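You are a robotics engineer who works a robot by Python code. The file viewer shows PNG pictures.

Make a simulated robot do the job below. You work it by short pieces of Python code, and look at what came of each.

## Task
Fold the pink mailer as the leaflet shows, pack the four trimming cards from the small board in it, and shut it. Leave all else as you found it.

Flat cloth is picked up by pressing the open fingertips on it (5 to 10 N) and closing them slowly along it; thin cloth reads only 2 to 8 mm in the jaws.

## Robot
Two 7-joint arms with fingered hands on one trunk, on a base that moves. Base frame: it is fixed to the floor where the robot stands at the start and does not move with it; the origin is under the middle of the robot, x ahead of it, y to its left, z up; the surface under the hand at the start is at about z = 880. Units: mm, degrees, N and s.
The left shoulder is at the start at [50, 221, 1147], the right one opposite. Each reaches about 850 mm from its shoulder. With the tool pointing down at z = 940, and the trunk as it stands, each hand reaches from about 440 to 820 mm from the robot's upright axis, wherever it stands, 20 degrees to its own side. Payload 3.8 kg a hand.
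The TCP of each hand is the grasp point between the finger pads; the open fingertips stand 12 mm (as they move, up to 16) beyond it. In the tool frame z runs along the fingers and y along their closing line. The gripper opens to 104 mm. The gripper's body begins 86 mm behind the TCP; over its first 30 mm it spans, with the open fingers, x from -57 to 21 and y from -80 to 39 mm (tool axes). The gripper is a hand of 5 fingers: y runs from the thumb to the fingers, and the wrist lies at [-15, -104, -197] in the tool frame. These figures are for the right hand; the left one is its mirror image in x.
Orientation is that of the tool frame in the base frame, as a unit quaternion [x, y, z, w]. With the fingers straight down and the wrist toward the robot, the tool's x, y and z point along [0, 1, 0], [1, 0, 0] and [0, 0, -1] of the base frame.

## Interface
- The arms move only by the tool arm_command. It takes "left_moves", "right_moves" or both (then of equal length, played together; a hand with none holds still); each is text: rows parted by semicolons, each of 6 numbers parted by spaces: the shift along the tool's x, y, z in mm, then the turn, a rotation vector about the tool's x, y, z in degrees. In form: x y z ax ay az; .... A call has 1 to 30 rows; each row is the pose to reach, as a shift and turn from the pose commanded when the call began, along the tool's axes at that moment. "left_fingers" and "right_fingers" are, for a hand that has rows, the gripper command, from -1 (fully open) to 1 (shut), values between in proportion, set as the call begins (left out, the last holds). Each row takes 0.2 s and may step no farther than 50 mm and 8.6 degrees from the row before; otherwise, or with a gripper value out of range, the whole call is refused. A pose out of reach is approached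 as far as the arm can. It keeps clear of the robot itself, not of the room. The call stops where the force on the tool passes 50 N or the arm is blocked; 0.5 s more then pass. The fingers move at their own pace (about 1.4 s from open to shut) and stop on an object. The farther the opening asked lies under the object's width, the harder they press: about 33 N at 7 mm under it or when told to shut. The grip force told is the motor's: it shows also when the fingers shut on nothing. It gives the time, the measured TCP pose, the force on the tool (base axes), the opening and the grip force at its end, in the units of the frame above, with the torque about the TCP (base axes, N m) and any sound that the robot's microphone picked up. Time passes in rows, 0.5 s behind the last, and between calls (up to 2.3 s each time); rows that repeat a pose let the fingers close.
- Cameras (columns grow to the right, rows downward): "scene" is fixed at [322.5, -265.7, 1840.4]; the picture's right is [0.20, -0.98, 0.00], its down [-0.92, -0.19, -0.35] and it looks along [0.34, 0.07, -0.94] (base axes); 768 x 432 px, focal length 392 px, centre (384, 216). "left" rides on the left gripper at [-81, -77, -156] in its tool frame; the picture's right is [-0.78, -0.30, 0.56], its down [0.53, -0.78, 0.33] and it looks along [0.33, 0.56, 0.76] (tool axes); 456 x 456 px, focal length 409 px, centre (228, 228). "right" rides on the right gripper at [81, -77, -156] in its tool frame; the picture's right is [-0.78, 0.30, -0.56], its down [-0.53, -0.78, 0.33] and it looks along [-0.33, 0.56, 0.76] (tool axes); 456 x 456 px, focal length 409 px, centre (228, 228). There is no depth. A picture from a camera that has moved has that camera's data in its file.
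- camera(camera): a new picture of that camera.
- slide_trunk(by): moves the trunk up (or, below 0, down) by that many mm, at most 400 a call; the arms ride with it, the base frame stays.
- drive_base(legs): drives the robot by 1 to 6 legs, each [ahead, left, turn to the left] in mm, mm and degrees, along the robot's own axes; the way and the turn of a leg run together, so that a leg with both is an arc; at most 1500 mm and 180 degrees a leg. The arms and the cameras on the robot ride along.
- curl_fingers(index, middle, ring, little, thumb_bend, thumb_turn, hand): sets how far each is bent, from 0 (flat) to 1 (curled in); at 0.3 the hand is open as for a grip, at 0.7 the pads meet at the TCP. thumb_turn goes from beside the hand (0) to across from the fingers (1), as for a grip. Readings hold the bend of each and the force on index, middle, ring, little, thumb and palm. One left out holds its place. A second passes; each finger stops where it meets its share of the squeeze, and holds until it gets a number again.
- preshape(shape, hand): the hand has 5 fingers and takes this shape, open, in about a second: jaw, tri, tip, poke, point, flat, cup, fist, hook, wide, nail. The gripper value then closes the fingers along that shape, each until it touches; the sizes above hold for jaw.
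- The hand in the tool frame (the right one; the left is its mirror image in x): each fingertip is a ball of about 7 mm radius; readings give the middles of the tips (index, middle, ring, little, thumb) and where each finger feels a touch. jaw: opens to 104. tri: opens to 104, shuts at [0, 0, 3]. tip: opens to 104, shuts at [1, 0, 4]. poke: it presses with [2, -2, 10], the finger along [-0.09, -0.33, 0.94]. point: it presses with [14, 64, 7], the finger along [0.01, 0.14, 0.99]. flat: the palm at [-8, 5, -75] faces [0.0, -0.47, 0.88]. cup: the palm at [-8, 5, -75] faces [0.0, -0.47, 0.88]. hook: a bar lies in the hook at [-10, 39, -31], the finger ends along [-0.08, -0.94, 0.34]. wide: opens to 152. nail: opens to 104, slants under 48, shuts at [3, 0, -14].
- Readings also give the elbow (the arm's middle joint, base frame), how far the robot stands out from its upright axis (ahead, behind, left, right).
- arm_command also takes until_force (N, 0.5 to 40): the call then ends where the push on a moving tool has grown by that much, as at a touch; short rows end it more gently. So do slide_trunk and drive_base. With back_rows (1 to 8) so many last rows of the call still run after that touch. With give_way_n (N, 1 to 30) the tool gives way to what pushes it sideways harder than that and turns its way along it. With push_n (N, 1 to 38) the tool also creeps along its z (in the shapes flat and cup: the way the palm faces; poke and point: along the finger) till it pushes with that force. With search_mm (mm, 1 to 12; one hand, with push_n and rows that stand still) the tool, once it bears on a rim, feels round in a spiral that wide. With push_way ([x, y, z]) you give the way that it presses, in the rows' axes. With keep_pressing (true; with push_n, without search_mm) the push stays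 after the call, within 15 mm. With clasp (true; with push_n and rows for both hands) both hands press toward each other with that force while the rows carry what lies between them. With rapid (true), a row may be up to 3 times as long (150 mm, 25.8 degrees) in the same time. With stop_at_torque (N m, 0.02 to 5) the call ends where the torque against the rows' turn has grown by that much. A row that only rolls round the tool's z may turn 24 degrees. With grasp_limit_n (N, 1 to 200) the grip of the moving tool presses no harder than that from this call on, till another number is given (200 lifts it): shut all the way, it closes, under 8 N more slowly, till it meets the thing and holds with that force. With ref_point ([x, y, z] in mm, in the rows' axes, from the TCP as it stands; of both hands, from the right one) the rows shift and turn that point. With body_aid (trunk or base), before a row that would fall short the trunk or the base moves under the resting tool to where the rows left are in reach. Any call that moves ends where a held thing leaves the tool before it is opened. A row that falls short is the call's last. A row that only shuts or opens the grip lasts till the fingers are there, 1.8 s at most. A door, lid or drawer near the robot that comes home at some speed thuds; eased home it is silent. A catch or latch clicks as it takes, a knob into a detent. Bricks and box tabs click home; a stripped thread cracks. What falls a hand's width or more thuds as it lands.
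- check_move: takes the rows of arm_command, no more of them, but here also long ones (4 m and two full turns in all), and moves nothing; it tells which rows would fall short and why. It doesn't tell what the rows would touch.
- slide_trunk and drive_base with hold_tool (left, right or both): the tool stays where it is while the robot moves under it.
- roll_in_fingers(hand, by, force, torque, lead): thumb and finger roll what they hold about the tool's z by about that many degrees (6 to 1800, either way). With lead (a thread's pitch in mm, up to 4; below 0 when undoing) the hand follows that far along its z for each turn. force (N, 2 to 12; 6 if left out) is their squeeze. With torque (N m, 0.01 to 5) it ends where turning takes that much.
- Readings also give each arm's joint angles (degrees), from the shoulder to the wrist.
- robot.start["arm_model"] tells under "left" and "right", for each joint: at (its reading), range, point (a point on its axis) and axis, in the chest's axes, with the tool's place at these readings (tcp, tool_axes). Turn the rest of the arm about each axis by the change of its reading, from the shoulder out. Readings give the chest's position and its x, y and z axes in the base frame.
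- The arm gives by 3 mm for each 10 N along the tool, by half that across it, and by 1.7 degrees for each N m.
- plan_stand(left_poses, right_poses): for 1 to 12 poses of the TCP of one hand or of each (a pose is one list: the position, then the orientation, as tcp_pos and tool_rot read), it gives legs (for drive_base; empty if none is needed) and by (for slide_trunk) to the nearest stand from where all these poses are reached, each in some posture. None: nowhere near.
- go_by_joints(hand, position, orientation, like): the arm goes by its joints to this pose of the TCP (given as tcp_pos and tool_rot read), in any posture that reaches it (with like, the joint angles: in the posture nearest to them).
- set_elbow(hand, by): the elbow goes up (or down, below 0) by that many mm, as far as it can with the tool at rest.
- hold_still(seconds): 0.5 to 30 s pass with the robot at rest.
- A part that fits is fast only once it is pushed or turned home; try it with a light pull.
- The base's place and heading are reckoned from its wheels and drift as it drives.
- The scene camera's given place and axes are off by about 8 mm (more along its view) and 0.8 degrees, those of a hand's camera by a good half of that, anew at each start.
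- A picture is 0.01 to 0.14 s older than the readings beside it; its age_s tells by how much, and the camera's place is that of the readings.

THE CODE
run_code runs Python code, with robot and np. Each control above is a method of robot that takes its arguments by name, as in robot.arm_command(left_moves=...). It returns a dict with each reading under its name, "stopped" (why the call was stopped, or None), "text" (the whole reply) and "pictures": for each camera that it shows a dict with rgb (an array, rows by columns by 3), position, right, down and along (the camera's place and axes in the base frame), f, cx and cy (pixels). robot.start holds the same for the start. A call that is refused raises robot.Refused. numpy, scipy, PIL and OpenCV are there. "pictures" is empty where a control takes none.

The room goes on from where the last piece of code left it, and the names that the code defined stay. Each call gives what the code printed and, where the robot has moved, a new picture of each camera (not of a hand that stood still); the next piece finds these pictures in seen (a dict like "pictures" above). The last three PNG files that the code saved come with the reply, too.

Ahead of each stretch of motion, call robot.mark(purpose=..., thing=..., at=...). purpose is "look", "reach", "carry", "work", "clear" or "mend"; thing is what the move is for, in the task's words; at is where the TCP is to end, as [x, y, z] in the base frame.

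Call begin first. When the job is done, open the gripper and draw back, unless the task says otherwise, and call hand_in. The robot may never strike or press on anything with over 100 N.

Request:
begin()

```text
The code runs in /workdir/runs/start0.
time_s: 0.0
left_tcp_pos: [428.1, -36.3, 1048.3]
left_tool_rot: [0.707, 0.707, 0.0, 0.001]
left_wrist_force: [0.8, 0.4, 0.0]
left_wrist_torque: [0.0, -0.03, 0.02]
left_opening: 103.8
left_gripper_force: 0.0
left_shape: jaw
left_bend: [0.3, 0.3, 0.3, 0.3, 0.3, 0.97]
left_finger forces: [0.0, 0.1, 0.0, 0.0, 0.1, 0.0]
left_fingertips: [[-6.4, 58.2, 2.6], [11.3, 59.5, 4.1], [27.8, 59.7, 0.1], [43.2, 56.8, -19.2], [0.0, -58.7, 2.1]]
left_joint angles: [86.4, 15.6, -63.1, 116.2, 48.7, -115.2, 79.4]
left_elbow: [333.3, 273.6, 1102.7]
right_tcp_pos: [378.7, -410.3, 1003.2]
right_tool_rot: [0.707, 0.707, 0.0, 0.0]
right_wrist_force: [0.0, -0.5, 0.1]
right_wrist_torque: [0.0, -0.03, 0.0]
right_opening: 103.5
right_gripper_force: 0.0
right_shape: jaw
right_bend: [0.3, 0.3, 0.3, 0.3, 0.3, 0.97]
right_finger forces: [0.1, 0.1, 0.1, 0.0, 0.0, 0.0]
right_fingertips: [[5.8, 57.6, 2.9], [-10.2, 59.2, 4.0], [-28.4, 59.3, -0.3], [-42.7, 56.5, -19.2], [-0.4, -59.5, 3.0]]
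right_joint angles: [46.1, 130.2, -44.0, 132.0, 103.3, -35.2, 18.0]
right_elbow: [-37.1, -455.7, 1295.2]
trunk travel left (down, up): [-225.0, 231.0]
robot x, y, heading: [-0.6, 0.4, -0.0]
stands out: [505.0, 316.0, 342.0, 528.0]
chest position: [11.0, 0.6, 1151.7]
chest axes: [[0.99, 0.0, -0.141], [0.0, 1.0, 0.0001], [0.141, -0.0001, 0.99]]
at 0 s; pictures: scene, right, left
```

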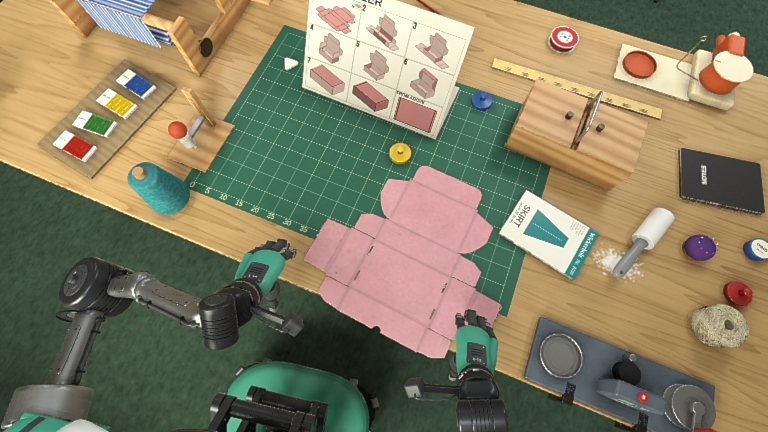

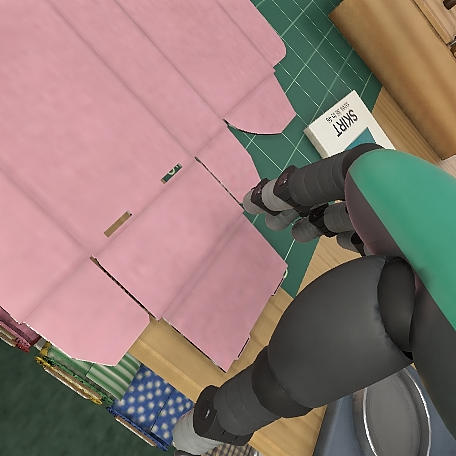

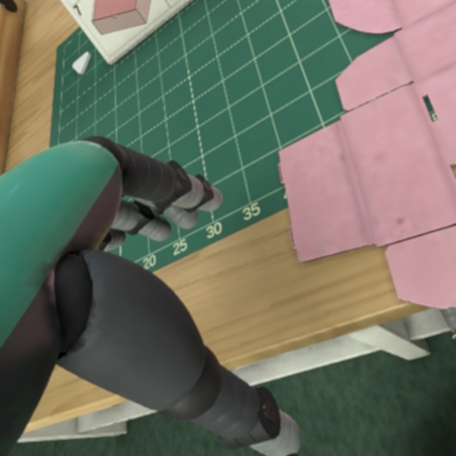

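```python
from PIL import Image
import cv2, os
print(os.getcwd())
S=robot.start
print(S.keys())
p=S['pictures']
for k in p:
    print(k,{a:b for a,b in p[k].items() if a!='rgb'})
sc=p['scene']['rgb']
def crop(img,x0,y0,x1,y1,s,name):
    im=Image.fromarray(img[y0:y1,x0:x1]).resize(((x1-x0)*s,(y1-y0)*s),Image.LANCZOS); im.save(name)
crop(sc,290,0,490,150,6,'leaf.png')
crop(sc,290,150,520,370,5,'blank.png')
crop(sc,20,40,260,230,5,'cards.png')
print(S['arm_model'])
```

```text
/workdir/runs/start0
dict_keys(['stopped', 'text', 'time_s', 'left_tcp_pos', 'left_tool_rot', 'left_wrist_force', 'left_wrist_torque', 'left_opening', 'left_gripper_force', 'left_shape', 'left_bend', 'left_finger forces', 'left_fingertips', 'left_joint angles', 'left_elbow', 'right_tcp_pos', 'right_tool_rot', 'right_wrist_force', 'right_wrist_torque', 'right_opening', 'right_gripper_force', 'right_shape', 'right_bend', 'right_finger forces', 'right_fingertips', 'right_joint angles', 'right_elbow', 'trunk travel left (down, up)', 'robot x, y, heading', 'stands out', 'chest position', 'chest axes', 'pictures', 'arm_model'])
scene {'position': array([ 322.5, -265.7, 1840.4]), 'right': array([ 0.2004, -0.9797,  0.    ]), 'down': array([-0.9187, -0.1879, -0.3475]), 'along': array([ 0.3405,  0.0696, -0.9377]), 'f': 392.0, 'cx': 384.0, 'cy': 216.0, 'age_s': 0.018}
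right {'position': array([ 303.1, -328.7, 1159.5]), 'right': array([ 0.296 , -0.7768,  0.5558]), 'down': array([-0.7766, -0.5345, -0.3335]), 'along': array([ 0.5562, -0.3329, -0.7615]), 'f': 408.8, 'cx': 228.0, 'cy': 228.0, 'age_s': 0.034}
left {'position': array([ 352.4, -118.5, 1204. ]), 'right': array([-0.297 , -0.7767, -0.5555]), 'down': array([-0.7767,  0.5349, -0.3327]), 'along': array([ 0.5556,  0.3327, -0.7621]), 'f': 408.8, 'cx': 228.0, 'cy': 228.0, 'age_s': 0.027}
{'left': {'at': [86.39, 15.65, -63.09, 116.2, 48.72, -115.17, 79.37], 'range': [[-66.0, 170.0], [-23.0, 147.0], [-147.0, 147.0], [2.0, 144.0], [-164.0, 164.0], [-115.0, 115.0], [-172.0, 172.0]], 'point': [[39.8, 152.2, 0.2], [39.8, 221.2, 0.2], [123.9, 244.8, -5.1], [328.3, 274.6, -4.5], [338.1, 177.2, 43.5], [297.2, -21.2, 136.8], [336.2, -21.2, 98.0]], 'axis': [[0.0, -1.0, 0.0001], [0.0627, 0.0001, 0.998], [-0.961, -0.2697, 0.0604], [0.0659, -0.4359, -0.8976], [0.1834, 0.8895, -0.4185], [-0.6936, -0.1846, -0.6963], [-0.7085, 0.0001, 0.7058]], 'slides': [False, False, False, False, False, False, False], 'tcp': [428.4, -36.2, -43.7], 'tool_axes': [[0.0, 1.0, -0.0001], [0.99, 0.0001, 0.1411], [0.1411, -0.0001, -0.99]]}, 'right': {'at': [46.06, 130.2, -43.99, 132.0, 103.32, -35.21, 17.98], 'range': [[-66.0, 170.0], [-23.0, 147.0], [-147.0, 147.0], [2.0, 144.0], [-164.0, 164.0], [-115.0, 115.0], [-172.0, 172.0]], 'point': [[39.7, -152.0, 0.2], [39.7, -221.0, 0.3], [-1.0, -287.9, 39.5], [-69.9, -457.3, 135.5], [38.7, -464.3, 128.6], [254.1, -424.6, 86.6], [293.0, -424.6, 47.8]], 'axis': [[0.0, -1.0, 0.0001], [-0.6938, -0.0001, -0.7202], [-0.4649, -0.7637, 0.4479], [0.0862, 0.4645, 0.8814], [0.9659, 0.1779, -0.1882], [0.2178, -0.9512, 0.2186], [0.7084, 0.0, -0.7058]], 'slides': [False, False, False, False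, False, False, False], 'tcp': [385.3, -409.6, -94.0], 'tool_axes': [[0.0001, 1.0, 0.0001], [0.99, -0.0002, 0.141], [0.141, 0.0001, -0.99]]}}
at 0 s; pictures: leaf.png, blank.png, cards.png
```

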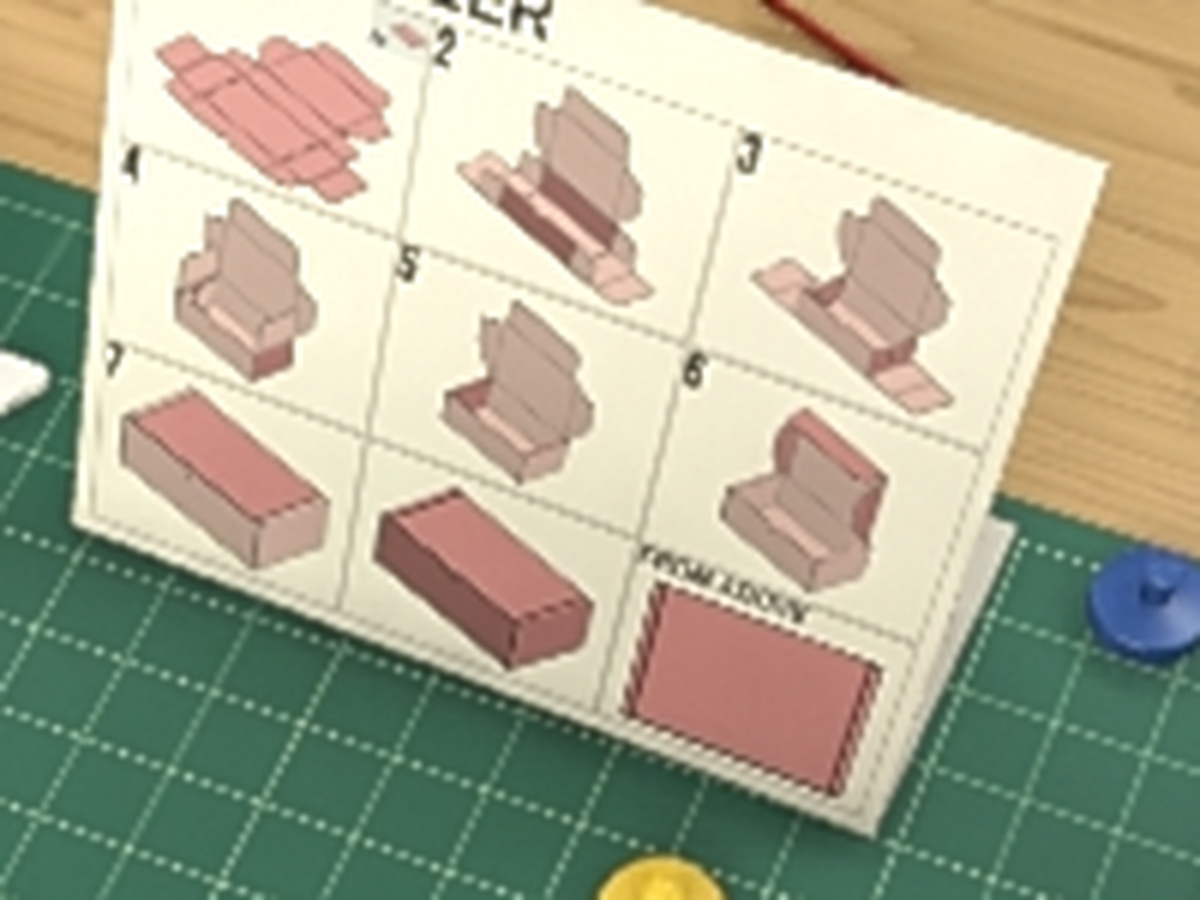

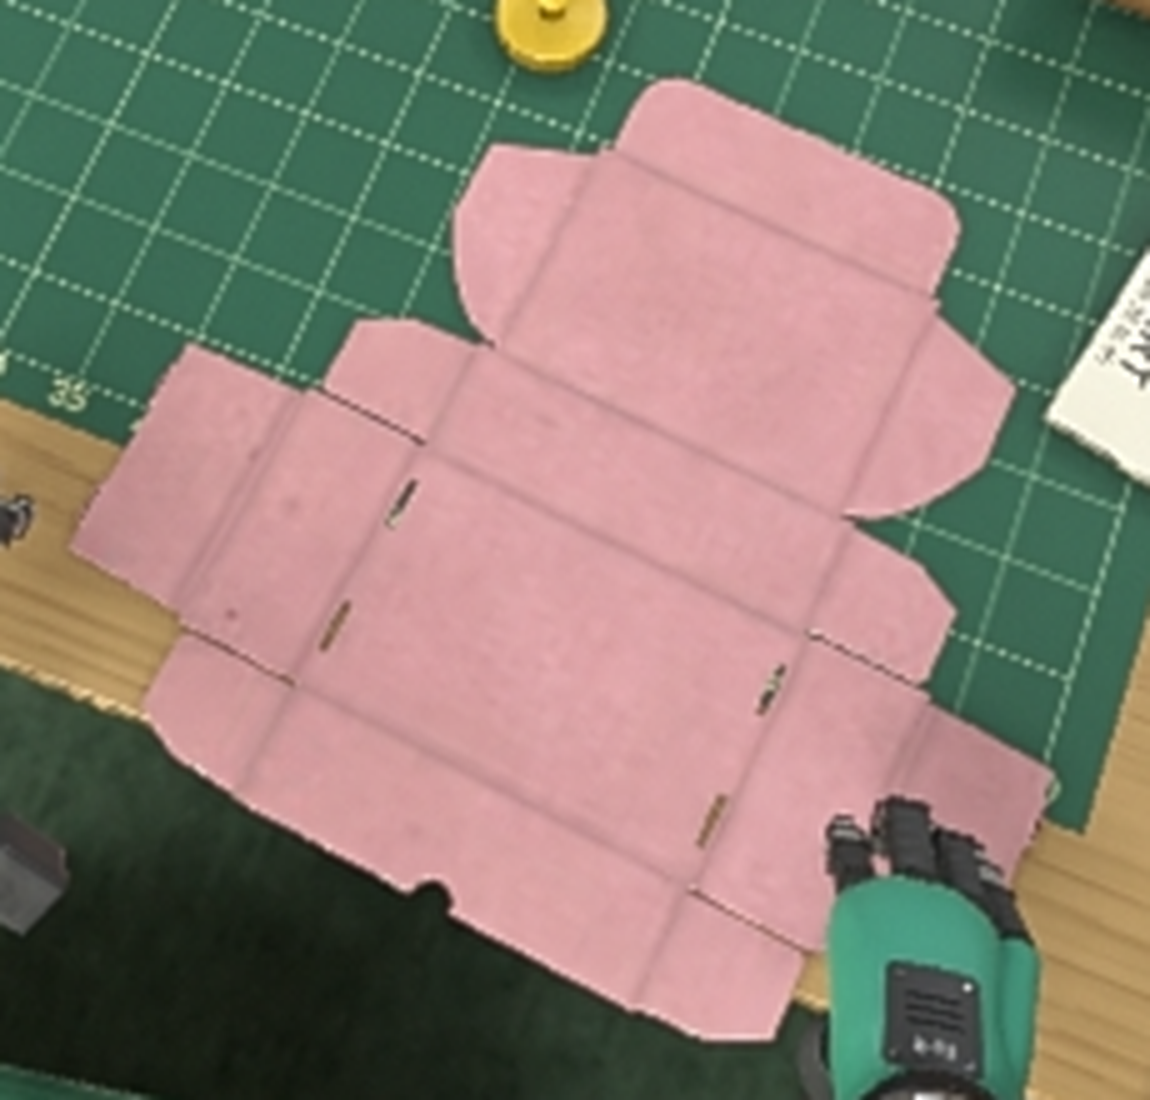

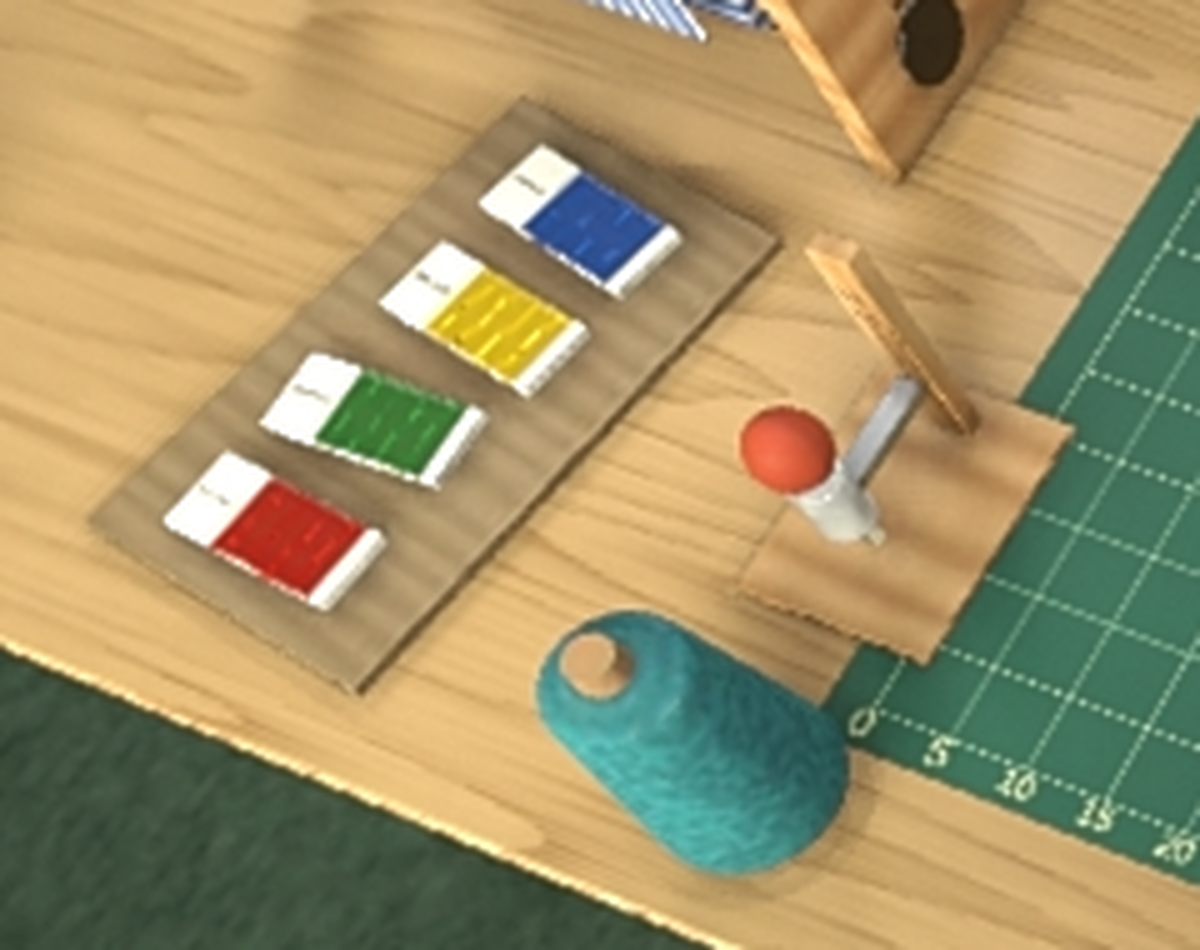

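```python
from scipy.spatial.transform import Rotation as Rot
import time
def grab(cam,n=6):
    acc=None
    for i in range(n):
        r=robot.camera(camera=cam); P=r['pictures'][cam]
        acc=P['rgb'].astype(float) if acc is None else acc+P['rgb']
    P=dict(P); P['rgb']=(acc/n).round().astype(np.uint8); return P
def ray(P,u,v):
    d=P['along']+P['right']*(u-P['cx'])/P['f']+P['down']*(v-P['cy'])/P['f']; return d/np.linalg.norm(d)
def onz(P,u,v,z):
    d=ray(P,u,v); return P['position']+d*(z-P['position'][2])/d[2]
def proj(P,X):
    X=np.asarray(X,float)-P['position']
    w=X@P['along']
    return np.stack([P['cx']+P['f']*(X@P['right'])/w,P['cy']+P['f']*(X@P['down'])/w],-1)
def ortho(P,z,x0,x1,y0,y1,s,name=None,grid=50):
    # picture up = +x, left=+y
    H=int((x1-x0)*s);W=int((y1-y0)*s)
    yy,xx=np.meshgrid(y1-(np.arange(W)+.5)/s,x1-(np.arange(H)+.5)/s)
    uv=proj(P,np.stack([xx,yy,np.full_like(xx,z)],-1)).astype(np.float32)
    im=cv2.remap(P['rgb'],uv[...,0]-.5,uv[...,1]-.5,cv2.INTER_CUBIC)
    if grid:
        for x in np.arange(np.ceil(x0/grid)*grid,x1,grid):
            r=int((x1-x)*s); cv2.line(im,(0,r),(12,r),(255,255,0),1); cv2.putText(im,str(int(x)),(14,r+4),0,.4,(255,255,0),1)
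            for y in np.arange(np.ceil(y0/grid)*grid,y1,grid):
                c=int((y1-y)*s); cv2.drawMarker(im,(c,r),(0,0,255),0,6,1)
        for y in np.arange(np.ceil(y0/grid)*grid,y1,grid):
            c=int((y1-y)*s); cv2.putText(im,str(int(y)),(c-14,12),0,.4,(255,255,0),1)
    if name: Image.fromarray(im).save(name)
    return im
S0={c:grab(c,10) for c in ['scene','left','right']}
ortho(S0['scene'],882,330,830,-560,-20,2,'o_scene.png')
ortho(S0['right'],882,330,830,-560,-20,2,'o_right.png')
ortho(S0['left'],882,330,830,-560,-20,2,'o_left.png')
```

```text
at 0 s; pictures: o_scene.png, o_right.png, o_left.png
```

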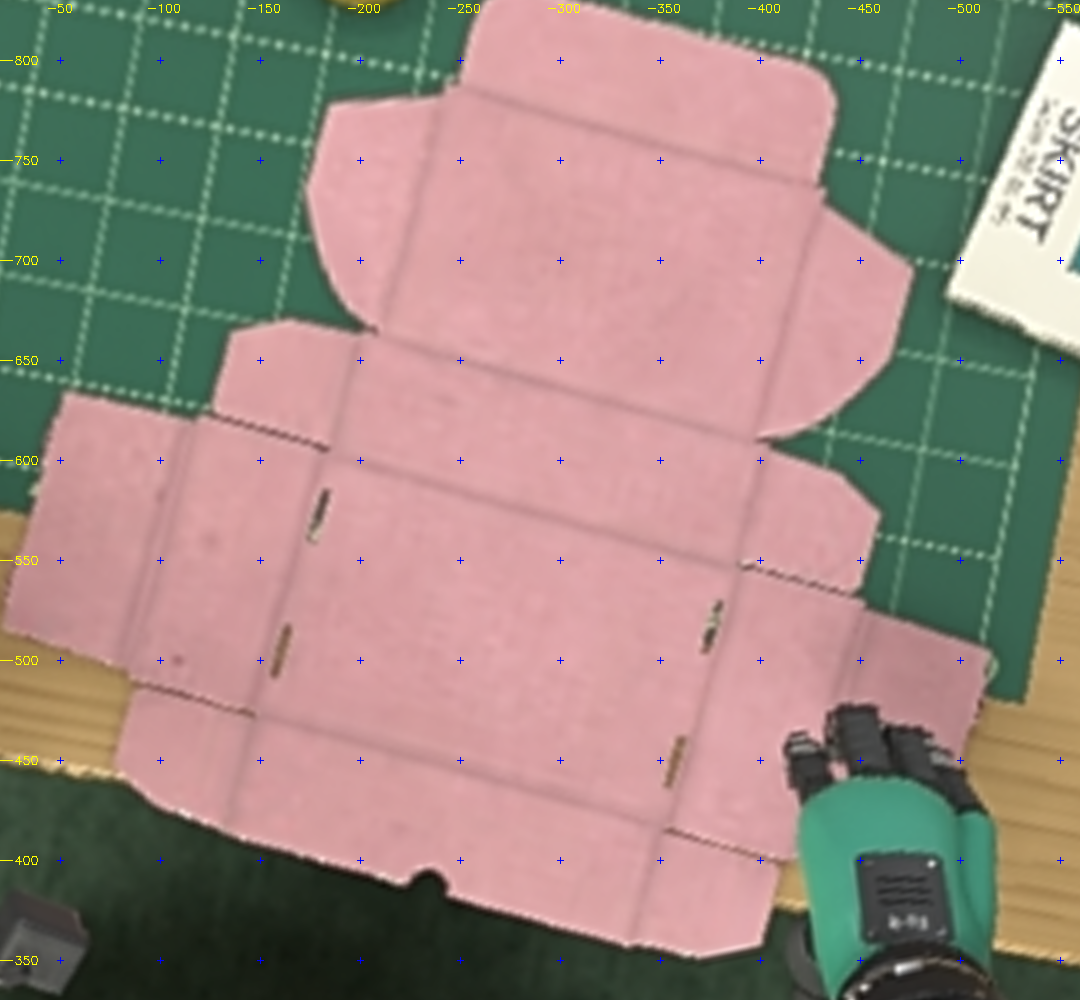

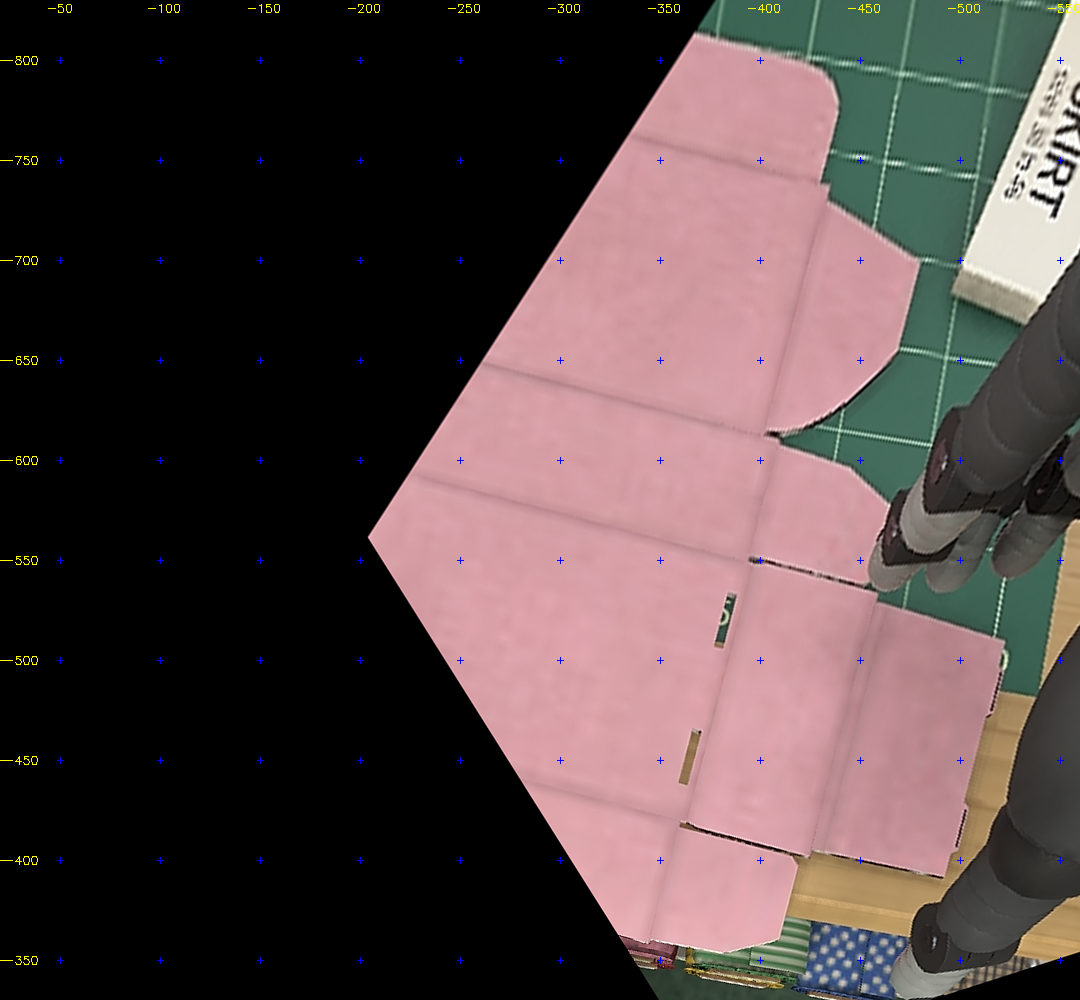

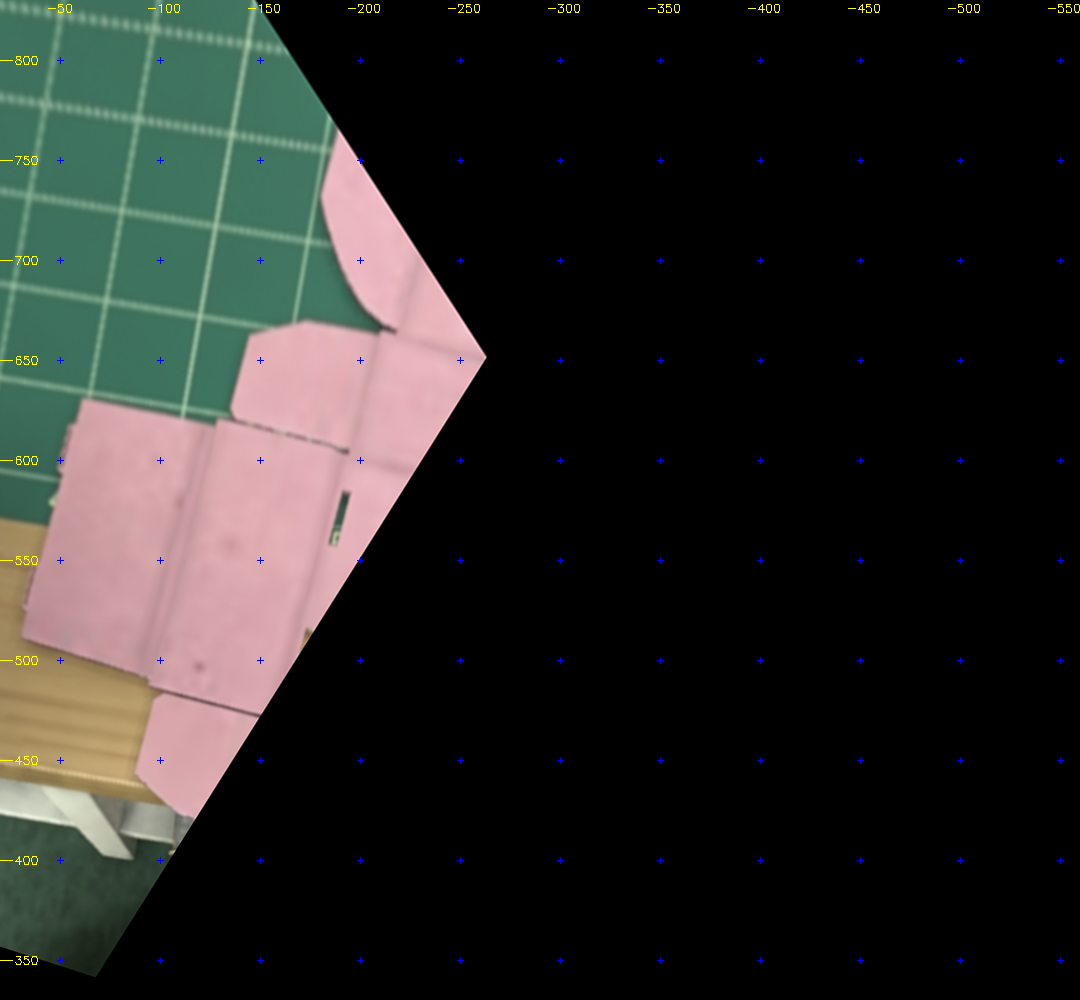

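```python
sc=grab('scene',24)
S0['scene']=sc
im=sc['rgb']
# leaflet rectification
src=np.float32([[309,0-8],[474.5,27.3],[435.7,139],[302.2,87.5]])
dst=np.float32([[0,0],[1200,0],[1200,1000],[0,1000]])
Hh=cv2.getPerspectiveTransform(src,dst)
w=cv2.warpPerspective(im,Hh,(1200,1000),flags=cv2.INTER_LANCZOS4)
bl=cv2.GaussianBlur(w,(0,0),5); w2=np.clip(w*1.8-bl*.8,0,255).astype(np.uint8)
Image.fromarray(w2).save('leaf.png')
ortho(sc,882,250,1300,-1150,750,0.8,'all.png',grid=100)
Image.fromarray(im).resize((1536,864),Image.LANCZOS).save('sc.png')
```

```text
at 0 s; pictures: leaf.png, all.png, sc.png
```

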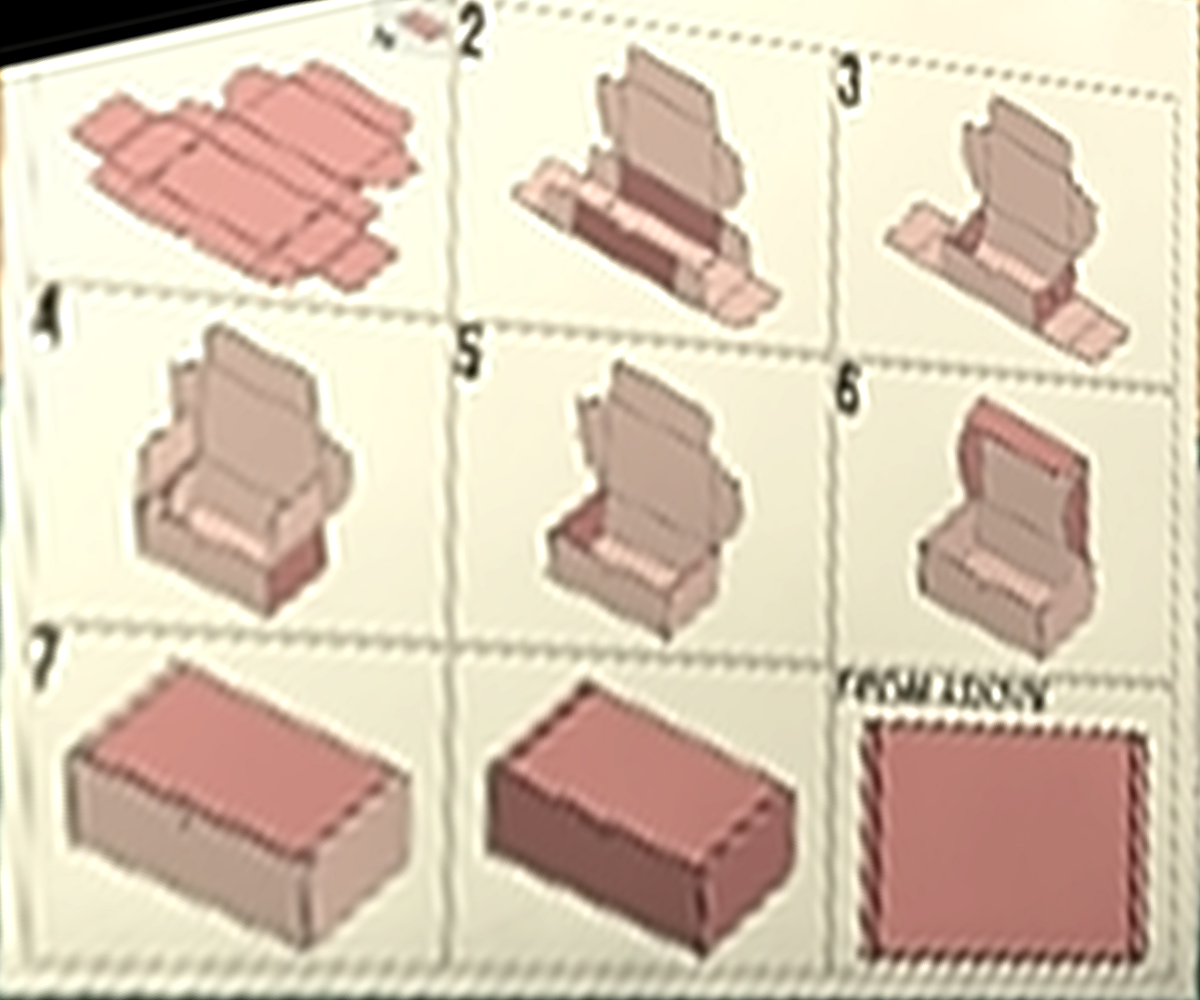

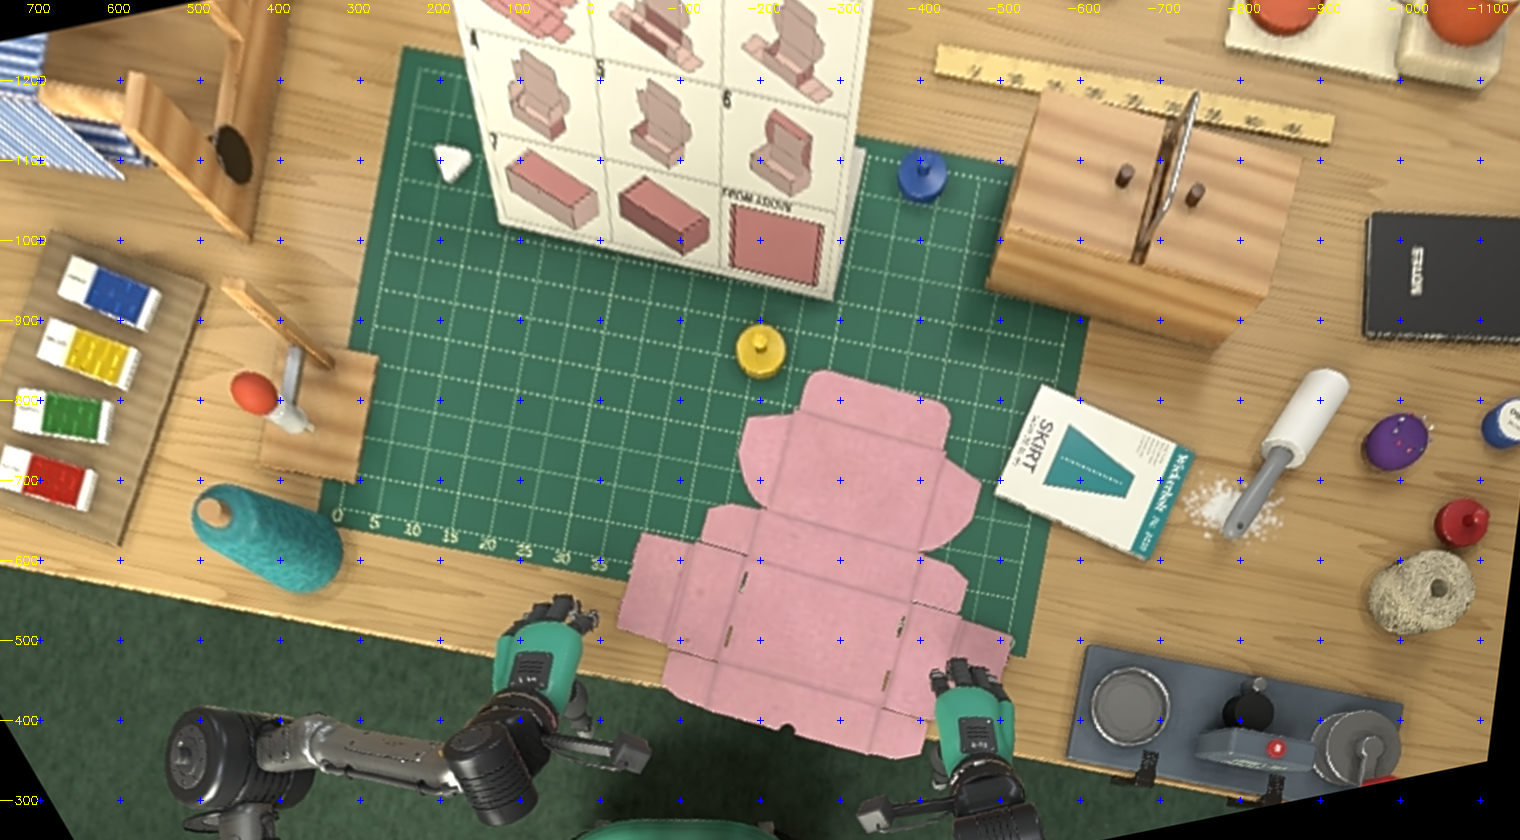

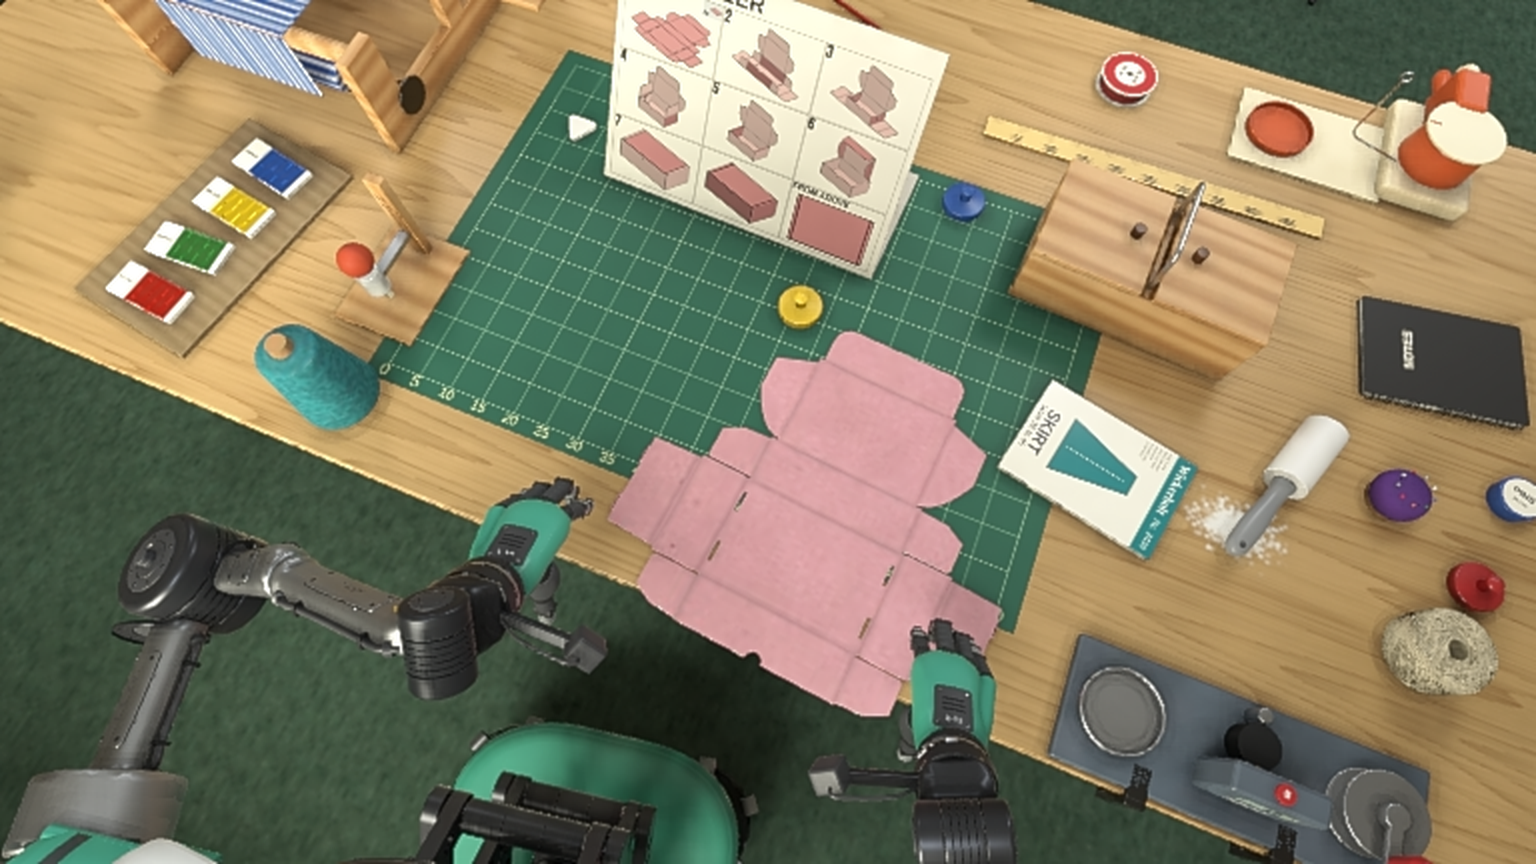

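```python
def up(P,x0,y0,x1,y1,s,name,step=20):
    im=np.array(Image.fromarray(P['rgb'][y0:y1,x0:x1]).resize(((x1-x0)*s,(y1-y0)*s),Image.BICUBIC))
    for x in range((x0+step-1)//step*step,x1,step):
        cv2.line(im,((x-x0)*s,0),((x-x0)*s,8),(255,255,0),1); cv2.putText(im,str(x),((x-x0)*s-10,20),0,.4,(255,255,0),1)
    for y in range((y0+step-1)//step*step,y1,step):
        cv2.line(im,(0,(y-y0)*s),(8,(y-y0)*s),(255,255,0),1); cv2.putText(im,str(y),(10,(y-y0)*s+4),0,.4,(255,255,0),1)
    Image.fromarray(im).save(name); return im
S0['left']=grab('left',16);S0['right']=grab('right',16)
up(S0['right'],0,0,340,420,3,'r.png')
up(S0['left'],230,0,456,340,4,'l.png')
up(S0['scene'],295,155,515,365,6,'s.png');
```

```text
at 0 s; pictures: r.png, l.png, s.png
```

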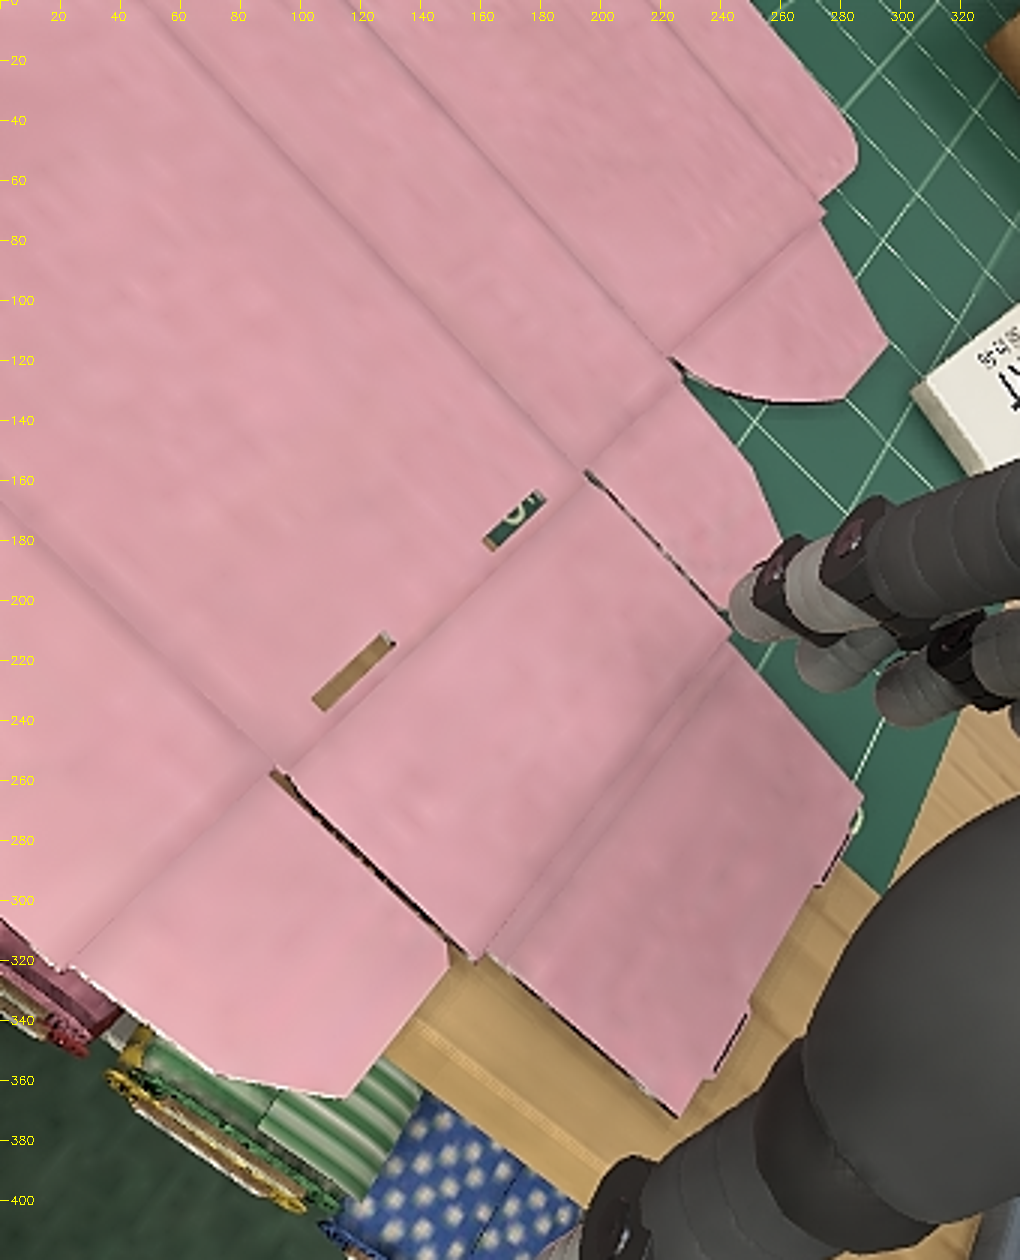

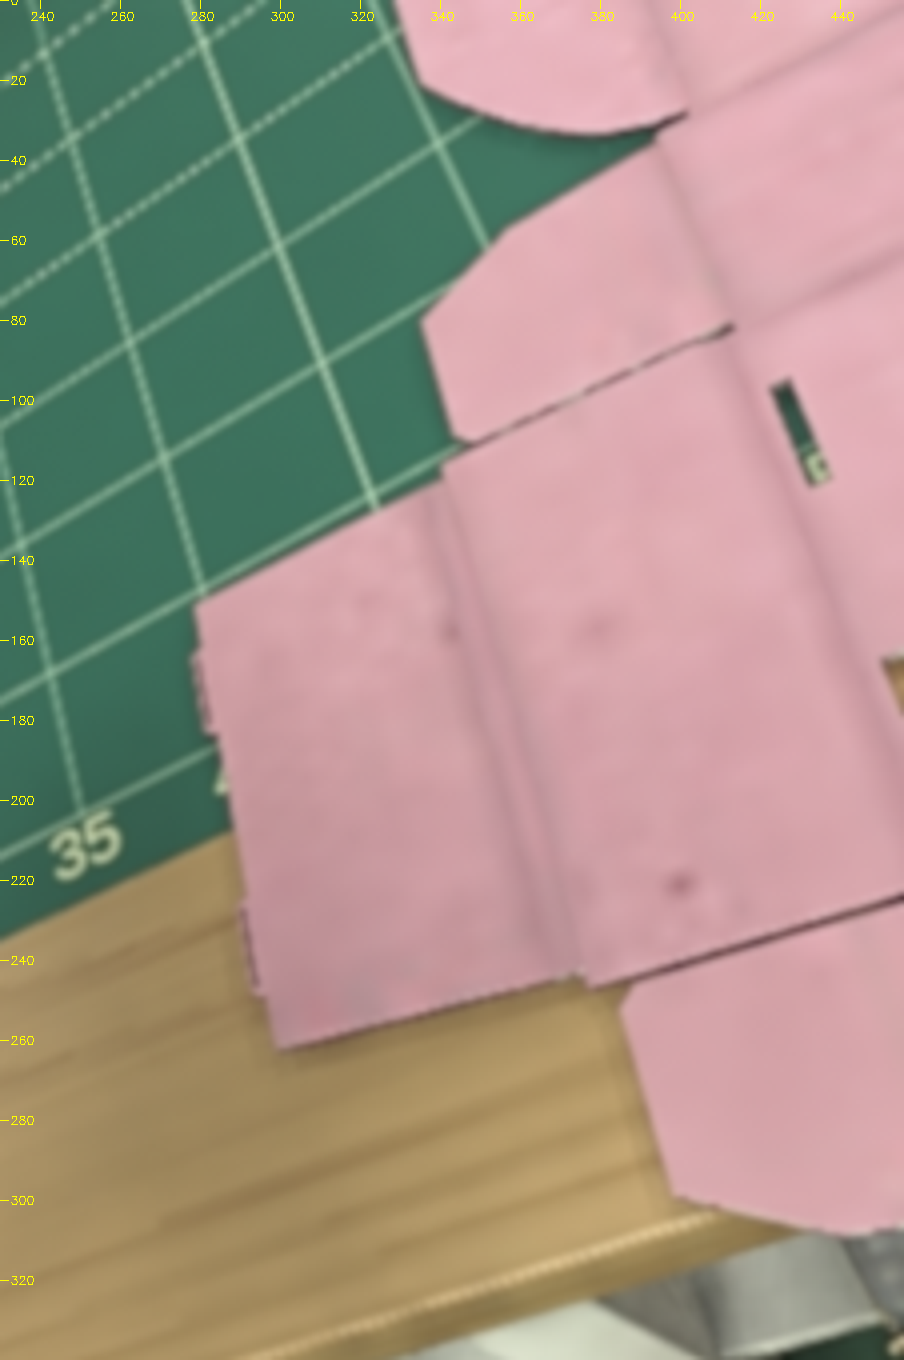

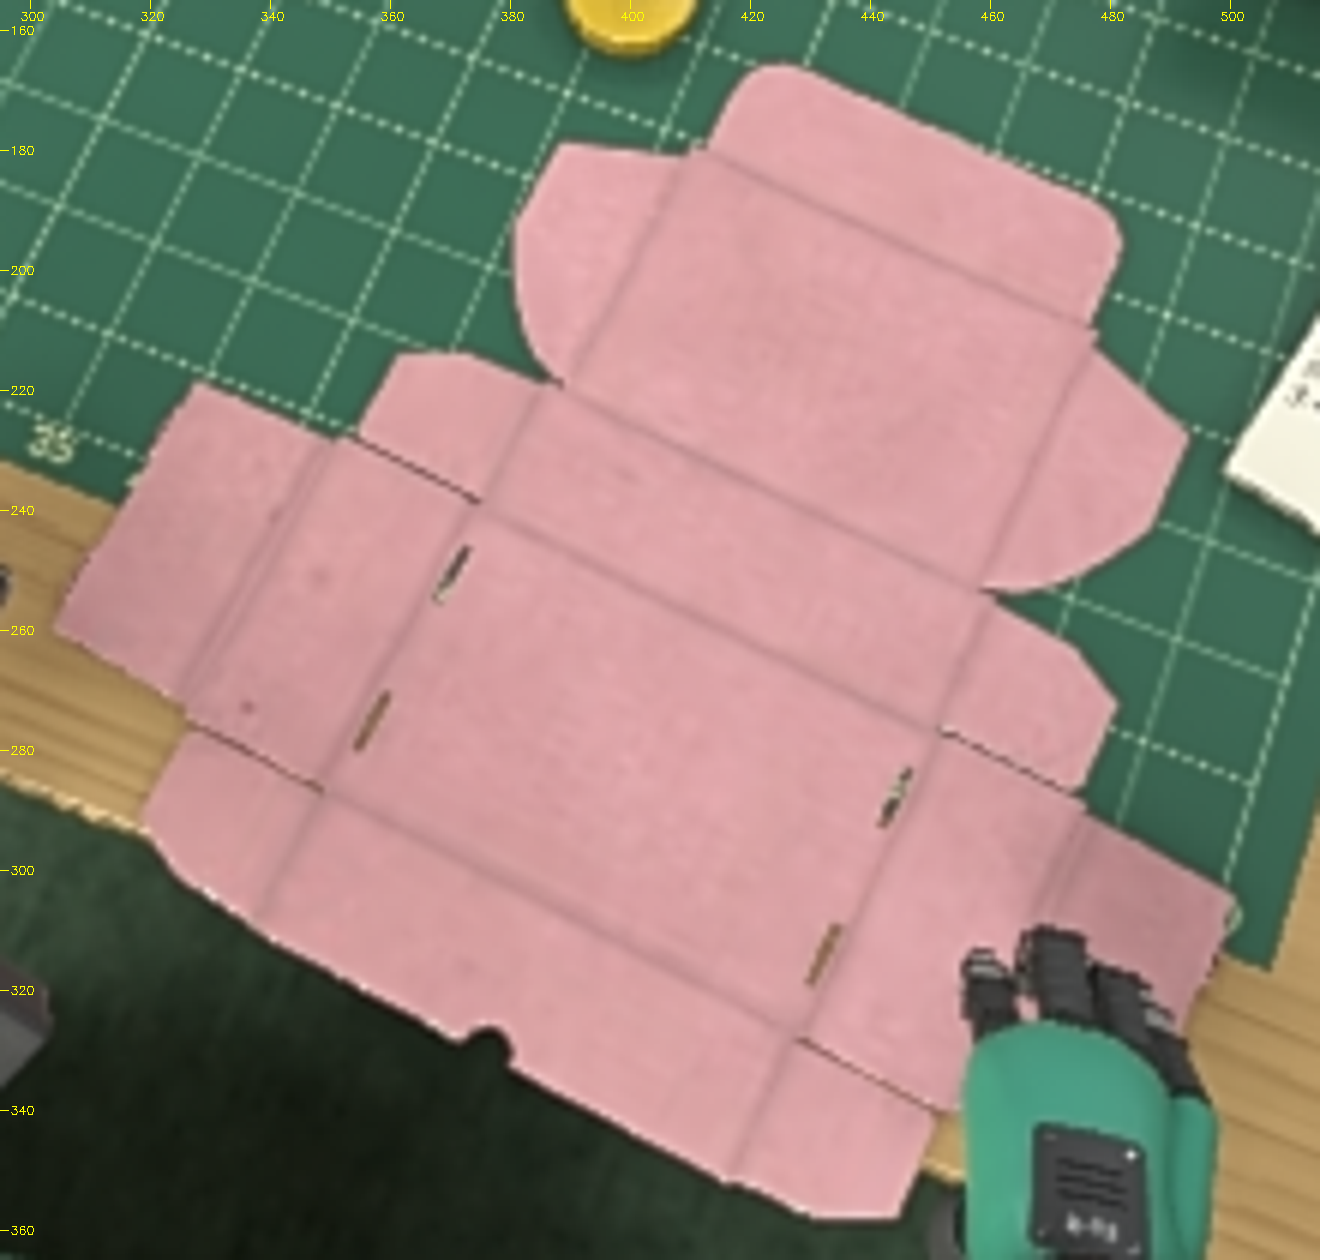

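```python
from scipy.optimize import least_squares
from scipy import ndimage as ndi
def linepts(P,sig=1.0,thr=6):
    im=P['rgb'].astype(float)
    r,g,b=im[...,0],im[...,1],im[...,2]
    gm=(g>r+12)&(g>b+3)&(g>70)
    gm=ndi.binary_erosion(ndi.binary_closing(gm,iterations=2),iterations=3)
    I=r
    Ixx=ndi.gaussian_filter(I,sig,order=(0,2));Iyy=ndi.gaussian_filter(I,sig,order=(2,0));Ixy=ndi.gaussian_filter(I,sig,order=(1,1))
    Ix=ndi.gaussian_filter(I,sig,order=(0,1));Iy=ndi.gaussian_filter(I,sig,order=(1,0))
    tr=(Ixx+Iyy)/2; d=np.sqrt(((Ixx-Iyy)/2)**2+Ixy**2); lam=tr-d
    nx=Ixy; ny=lam-Ixx; alt=np.hypot(nx,ny)<np.hypot(lam-Iyy,Ixy)
    nx=np.where(alt,lam-Iyy,nx); ny=np.where(alt,Ixy,ny); n=np.hypot(nx,ny)+1e-9; nx/=n; ny/=n
    t=-(Ix*nx+Iy*ny)/(lam-1e-9)
    m=gm&(lam<-thr)&(abs(t*nx)<.5)&(abs(t*ny)<.5)
    ys,xs=np.nonzero(m)
    return np.stack([xs+.5+(t*nx)[m],ys+.5+(t*ny)[m]],1)
LP={'scene':linepts(S0['scene'],.8,5),'left':linepts(S0['left'],1.5,2),'right':linepts(S0['right'],1.0,6)}
def adj(P,d):
    R=Rot.from_rotvec(np.radians(d[3:6])).as_matrix()
    B=np.stack([P['right'],P['down'],P['along']],1)
    u,s,vt=np.linalg.svd(B);B=u@vt
    Q=dict(P); Q['position']=P['position']+B@d[:3]; B2=B@R
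    Q['right'],Q['down'],Q['along']=B2[:,0],B2[:,1],B2[:,2]; return Q
def onzv(P,uv,z):
    uv=np.asarray(uv,float)
    d=P['along']+np.outer((uv[:,0]-P['cx'])/P['f'],P['right'])+np.outer((uv[:,1]-P['cy'])/P['f'],P['down'])
    return P['position']+d*((z-P['position'][2])/d[:,2])[:,None]
import matplotlib; matplotlib.use('Agg'); import matplotlib.pyplot as plt
plt.figure(figsize=(14,10))
for c,col in zip(LP,'kbr'):
    X=onzv(S0[c],LP[c],881); print(c,len(X))
    plt.plot(-X[:,1],X[:,0],col+'.',ms=2)
plt.axis('equal');plt.xlim(-400,650);plt.ylim(450,1250);plt.savefig('g.png',dpi=100,bbox_inches='tight')
```

```text
Traceback (most recent call last):
  File "code5", line 30, in <module>
    import matplotlib; matplotlib.use('Agg'); import matplotlib.pyplot as plt
    ^^^^^^^^^^^^^^^^^
ModuleNotFoundError: No module named 'matplotlib'
at 0 s; pictures: none, as the robot has not moved
```

```python
img=np.full((1100,1450,3),255,np.uint8)
for c,col in zip(LP,[(0,0,0),(0,0,255),(255,0,0)]):
    X=onzv(S0[c],LP[c],881); print(c,len(X))
    for p_ in X: cv2.circle(img,(int((380-p_[1])*1.4),int((1250-p_[0])*1.4)),1,col,-1)
Image.fromarray(img).save('g.png')
```

```text
scene 4874
left 3246
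right 741
at 0 s; pictures: g.png
```

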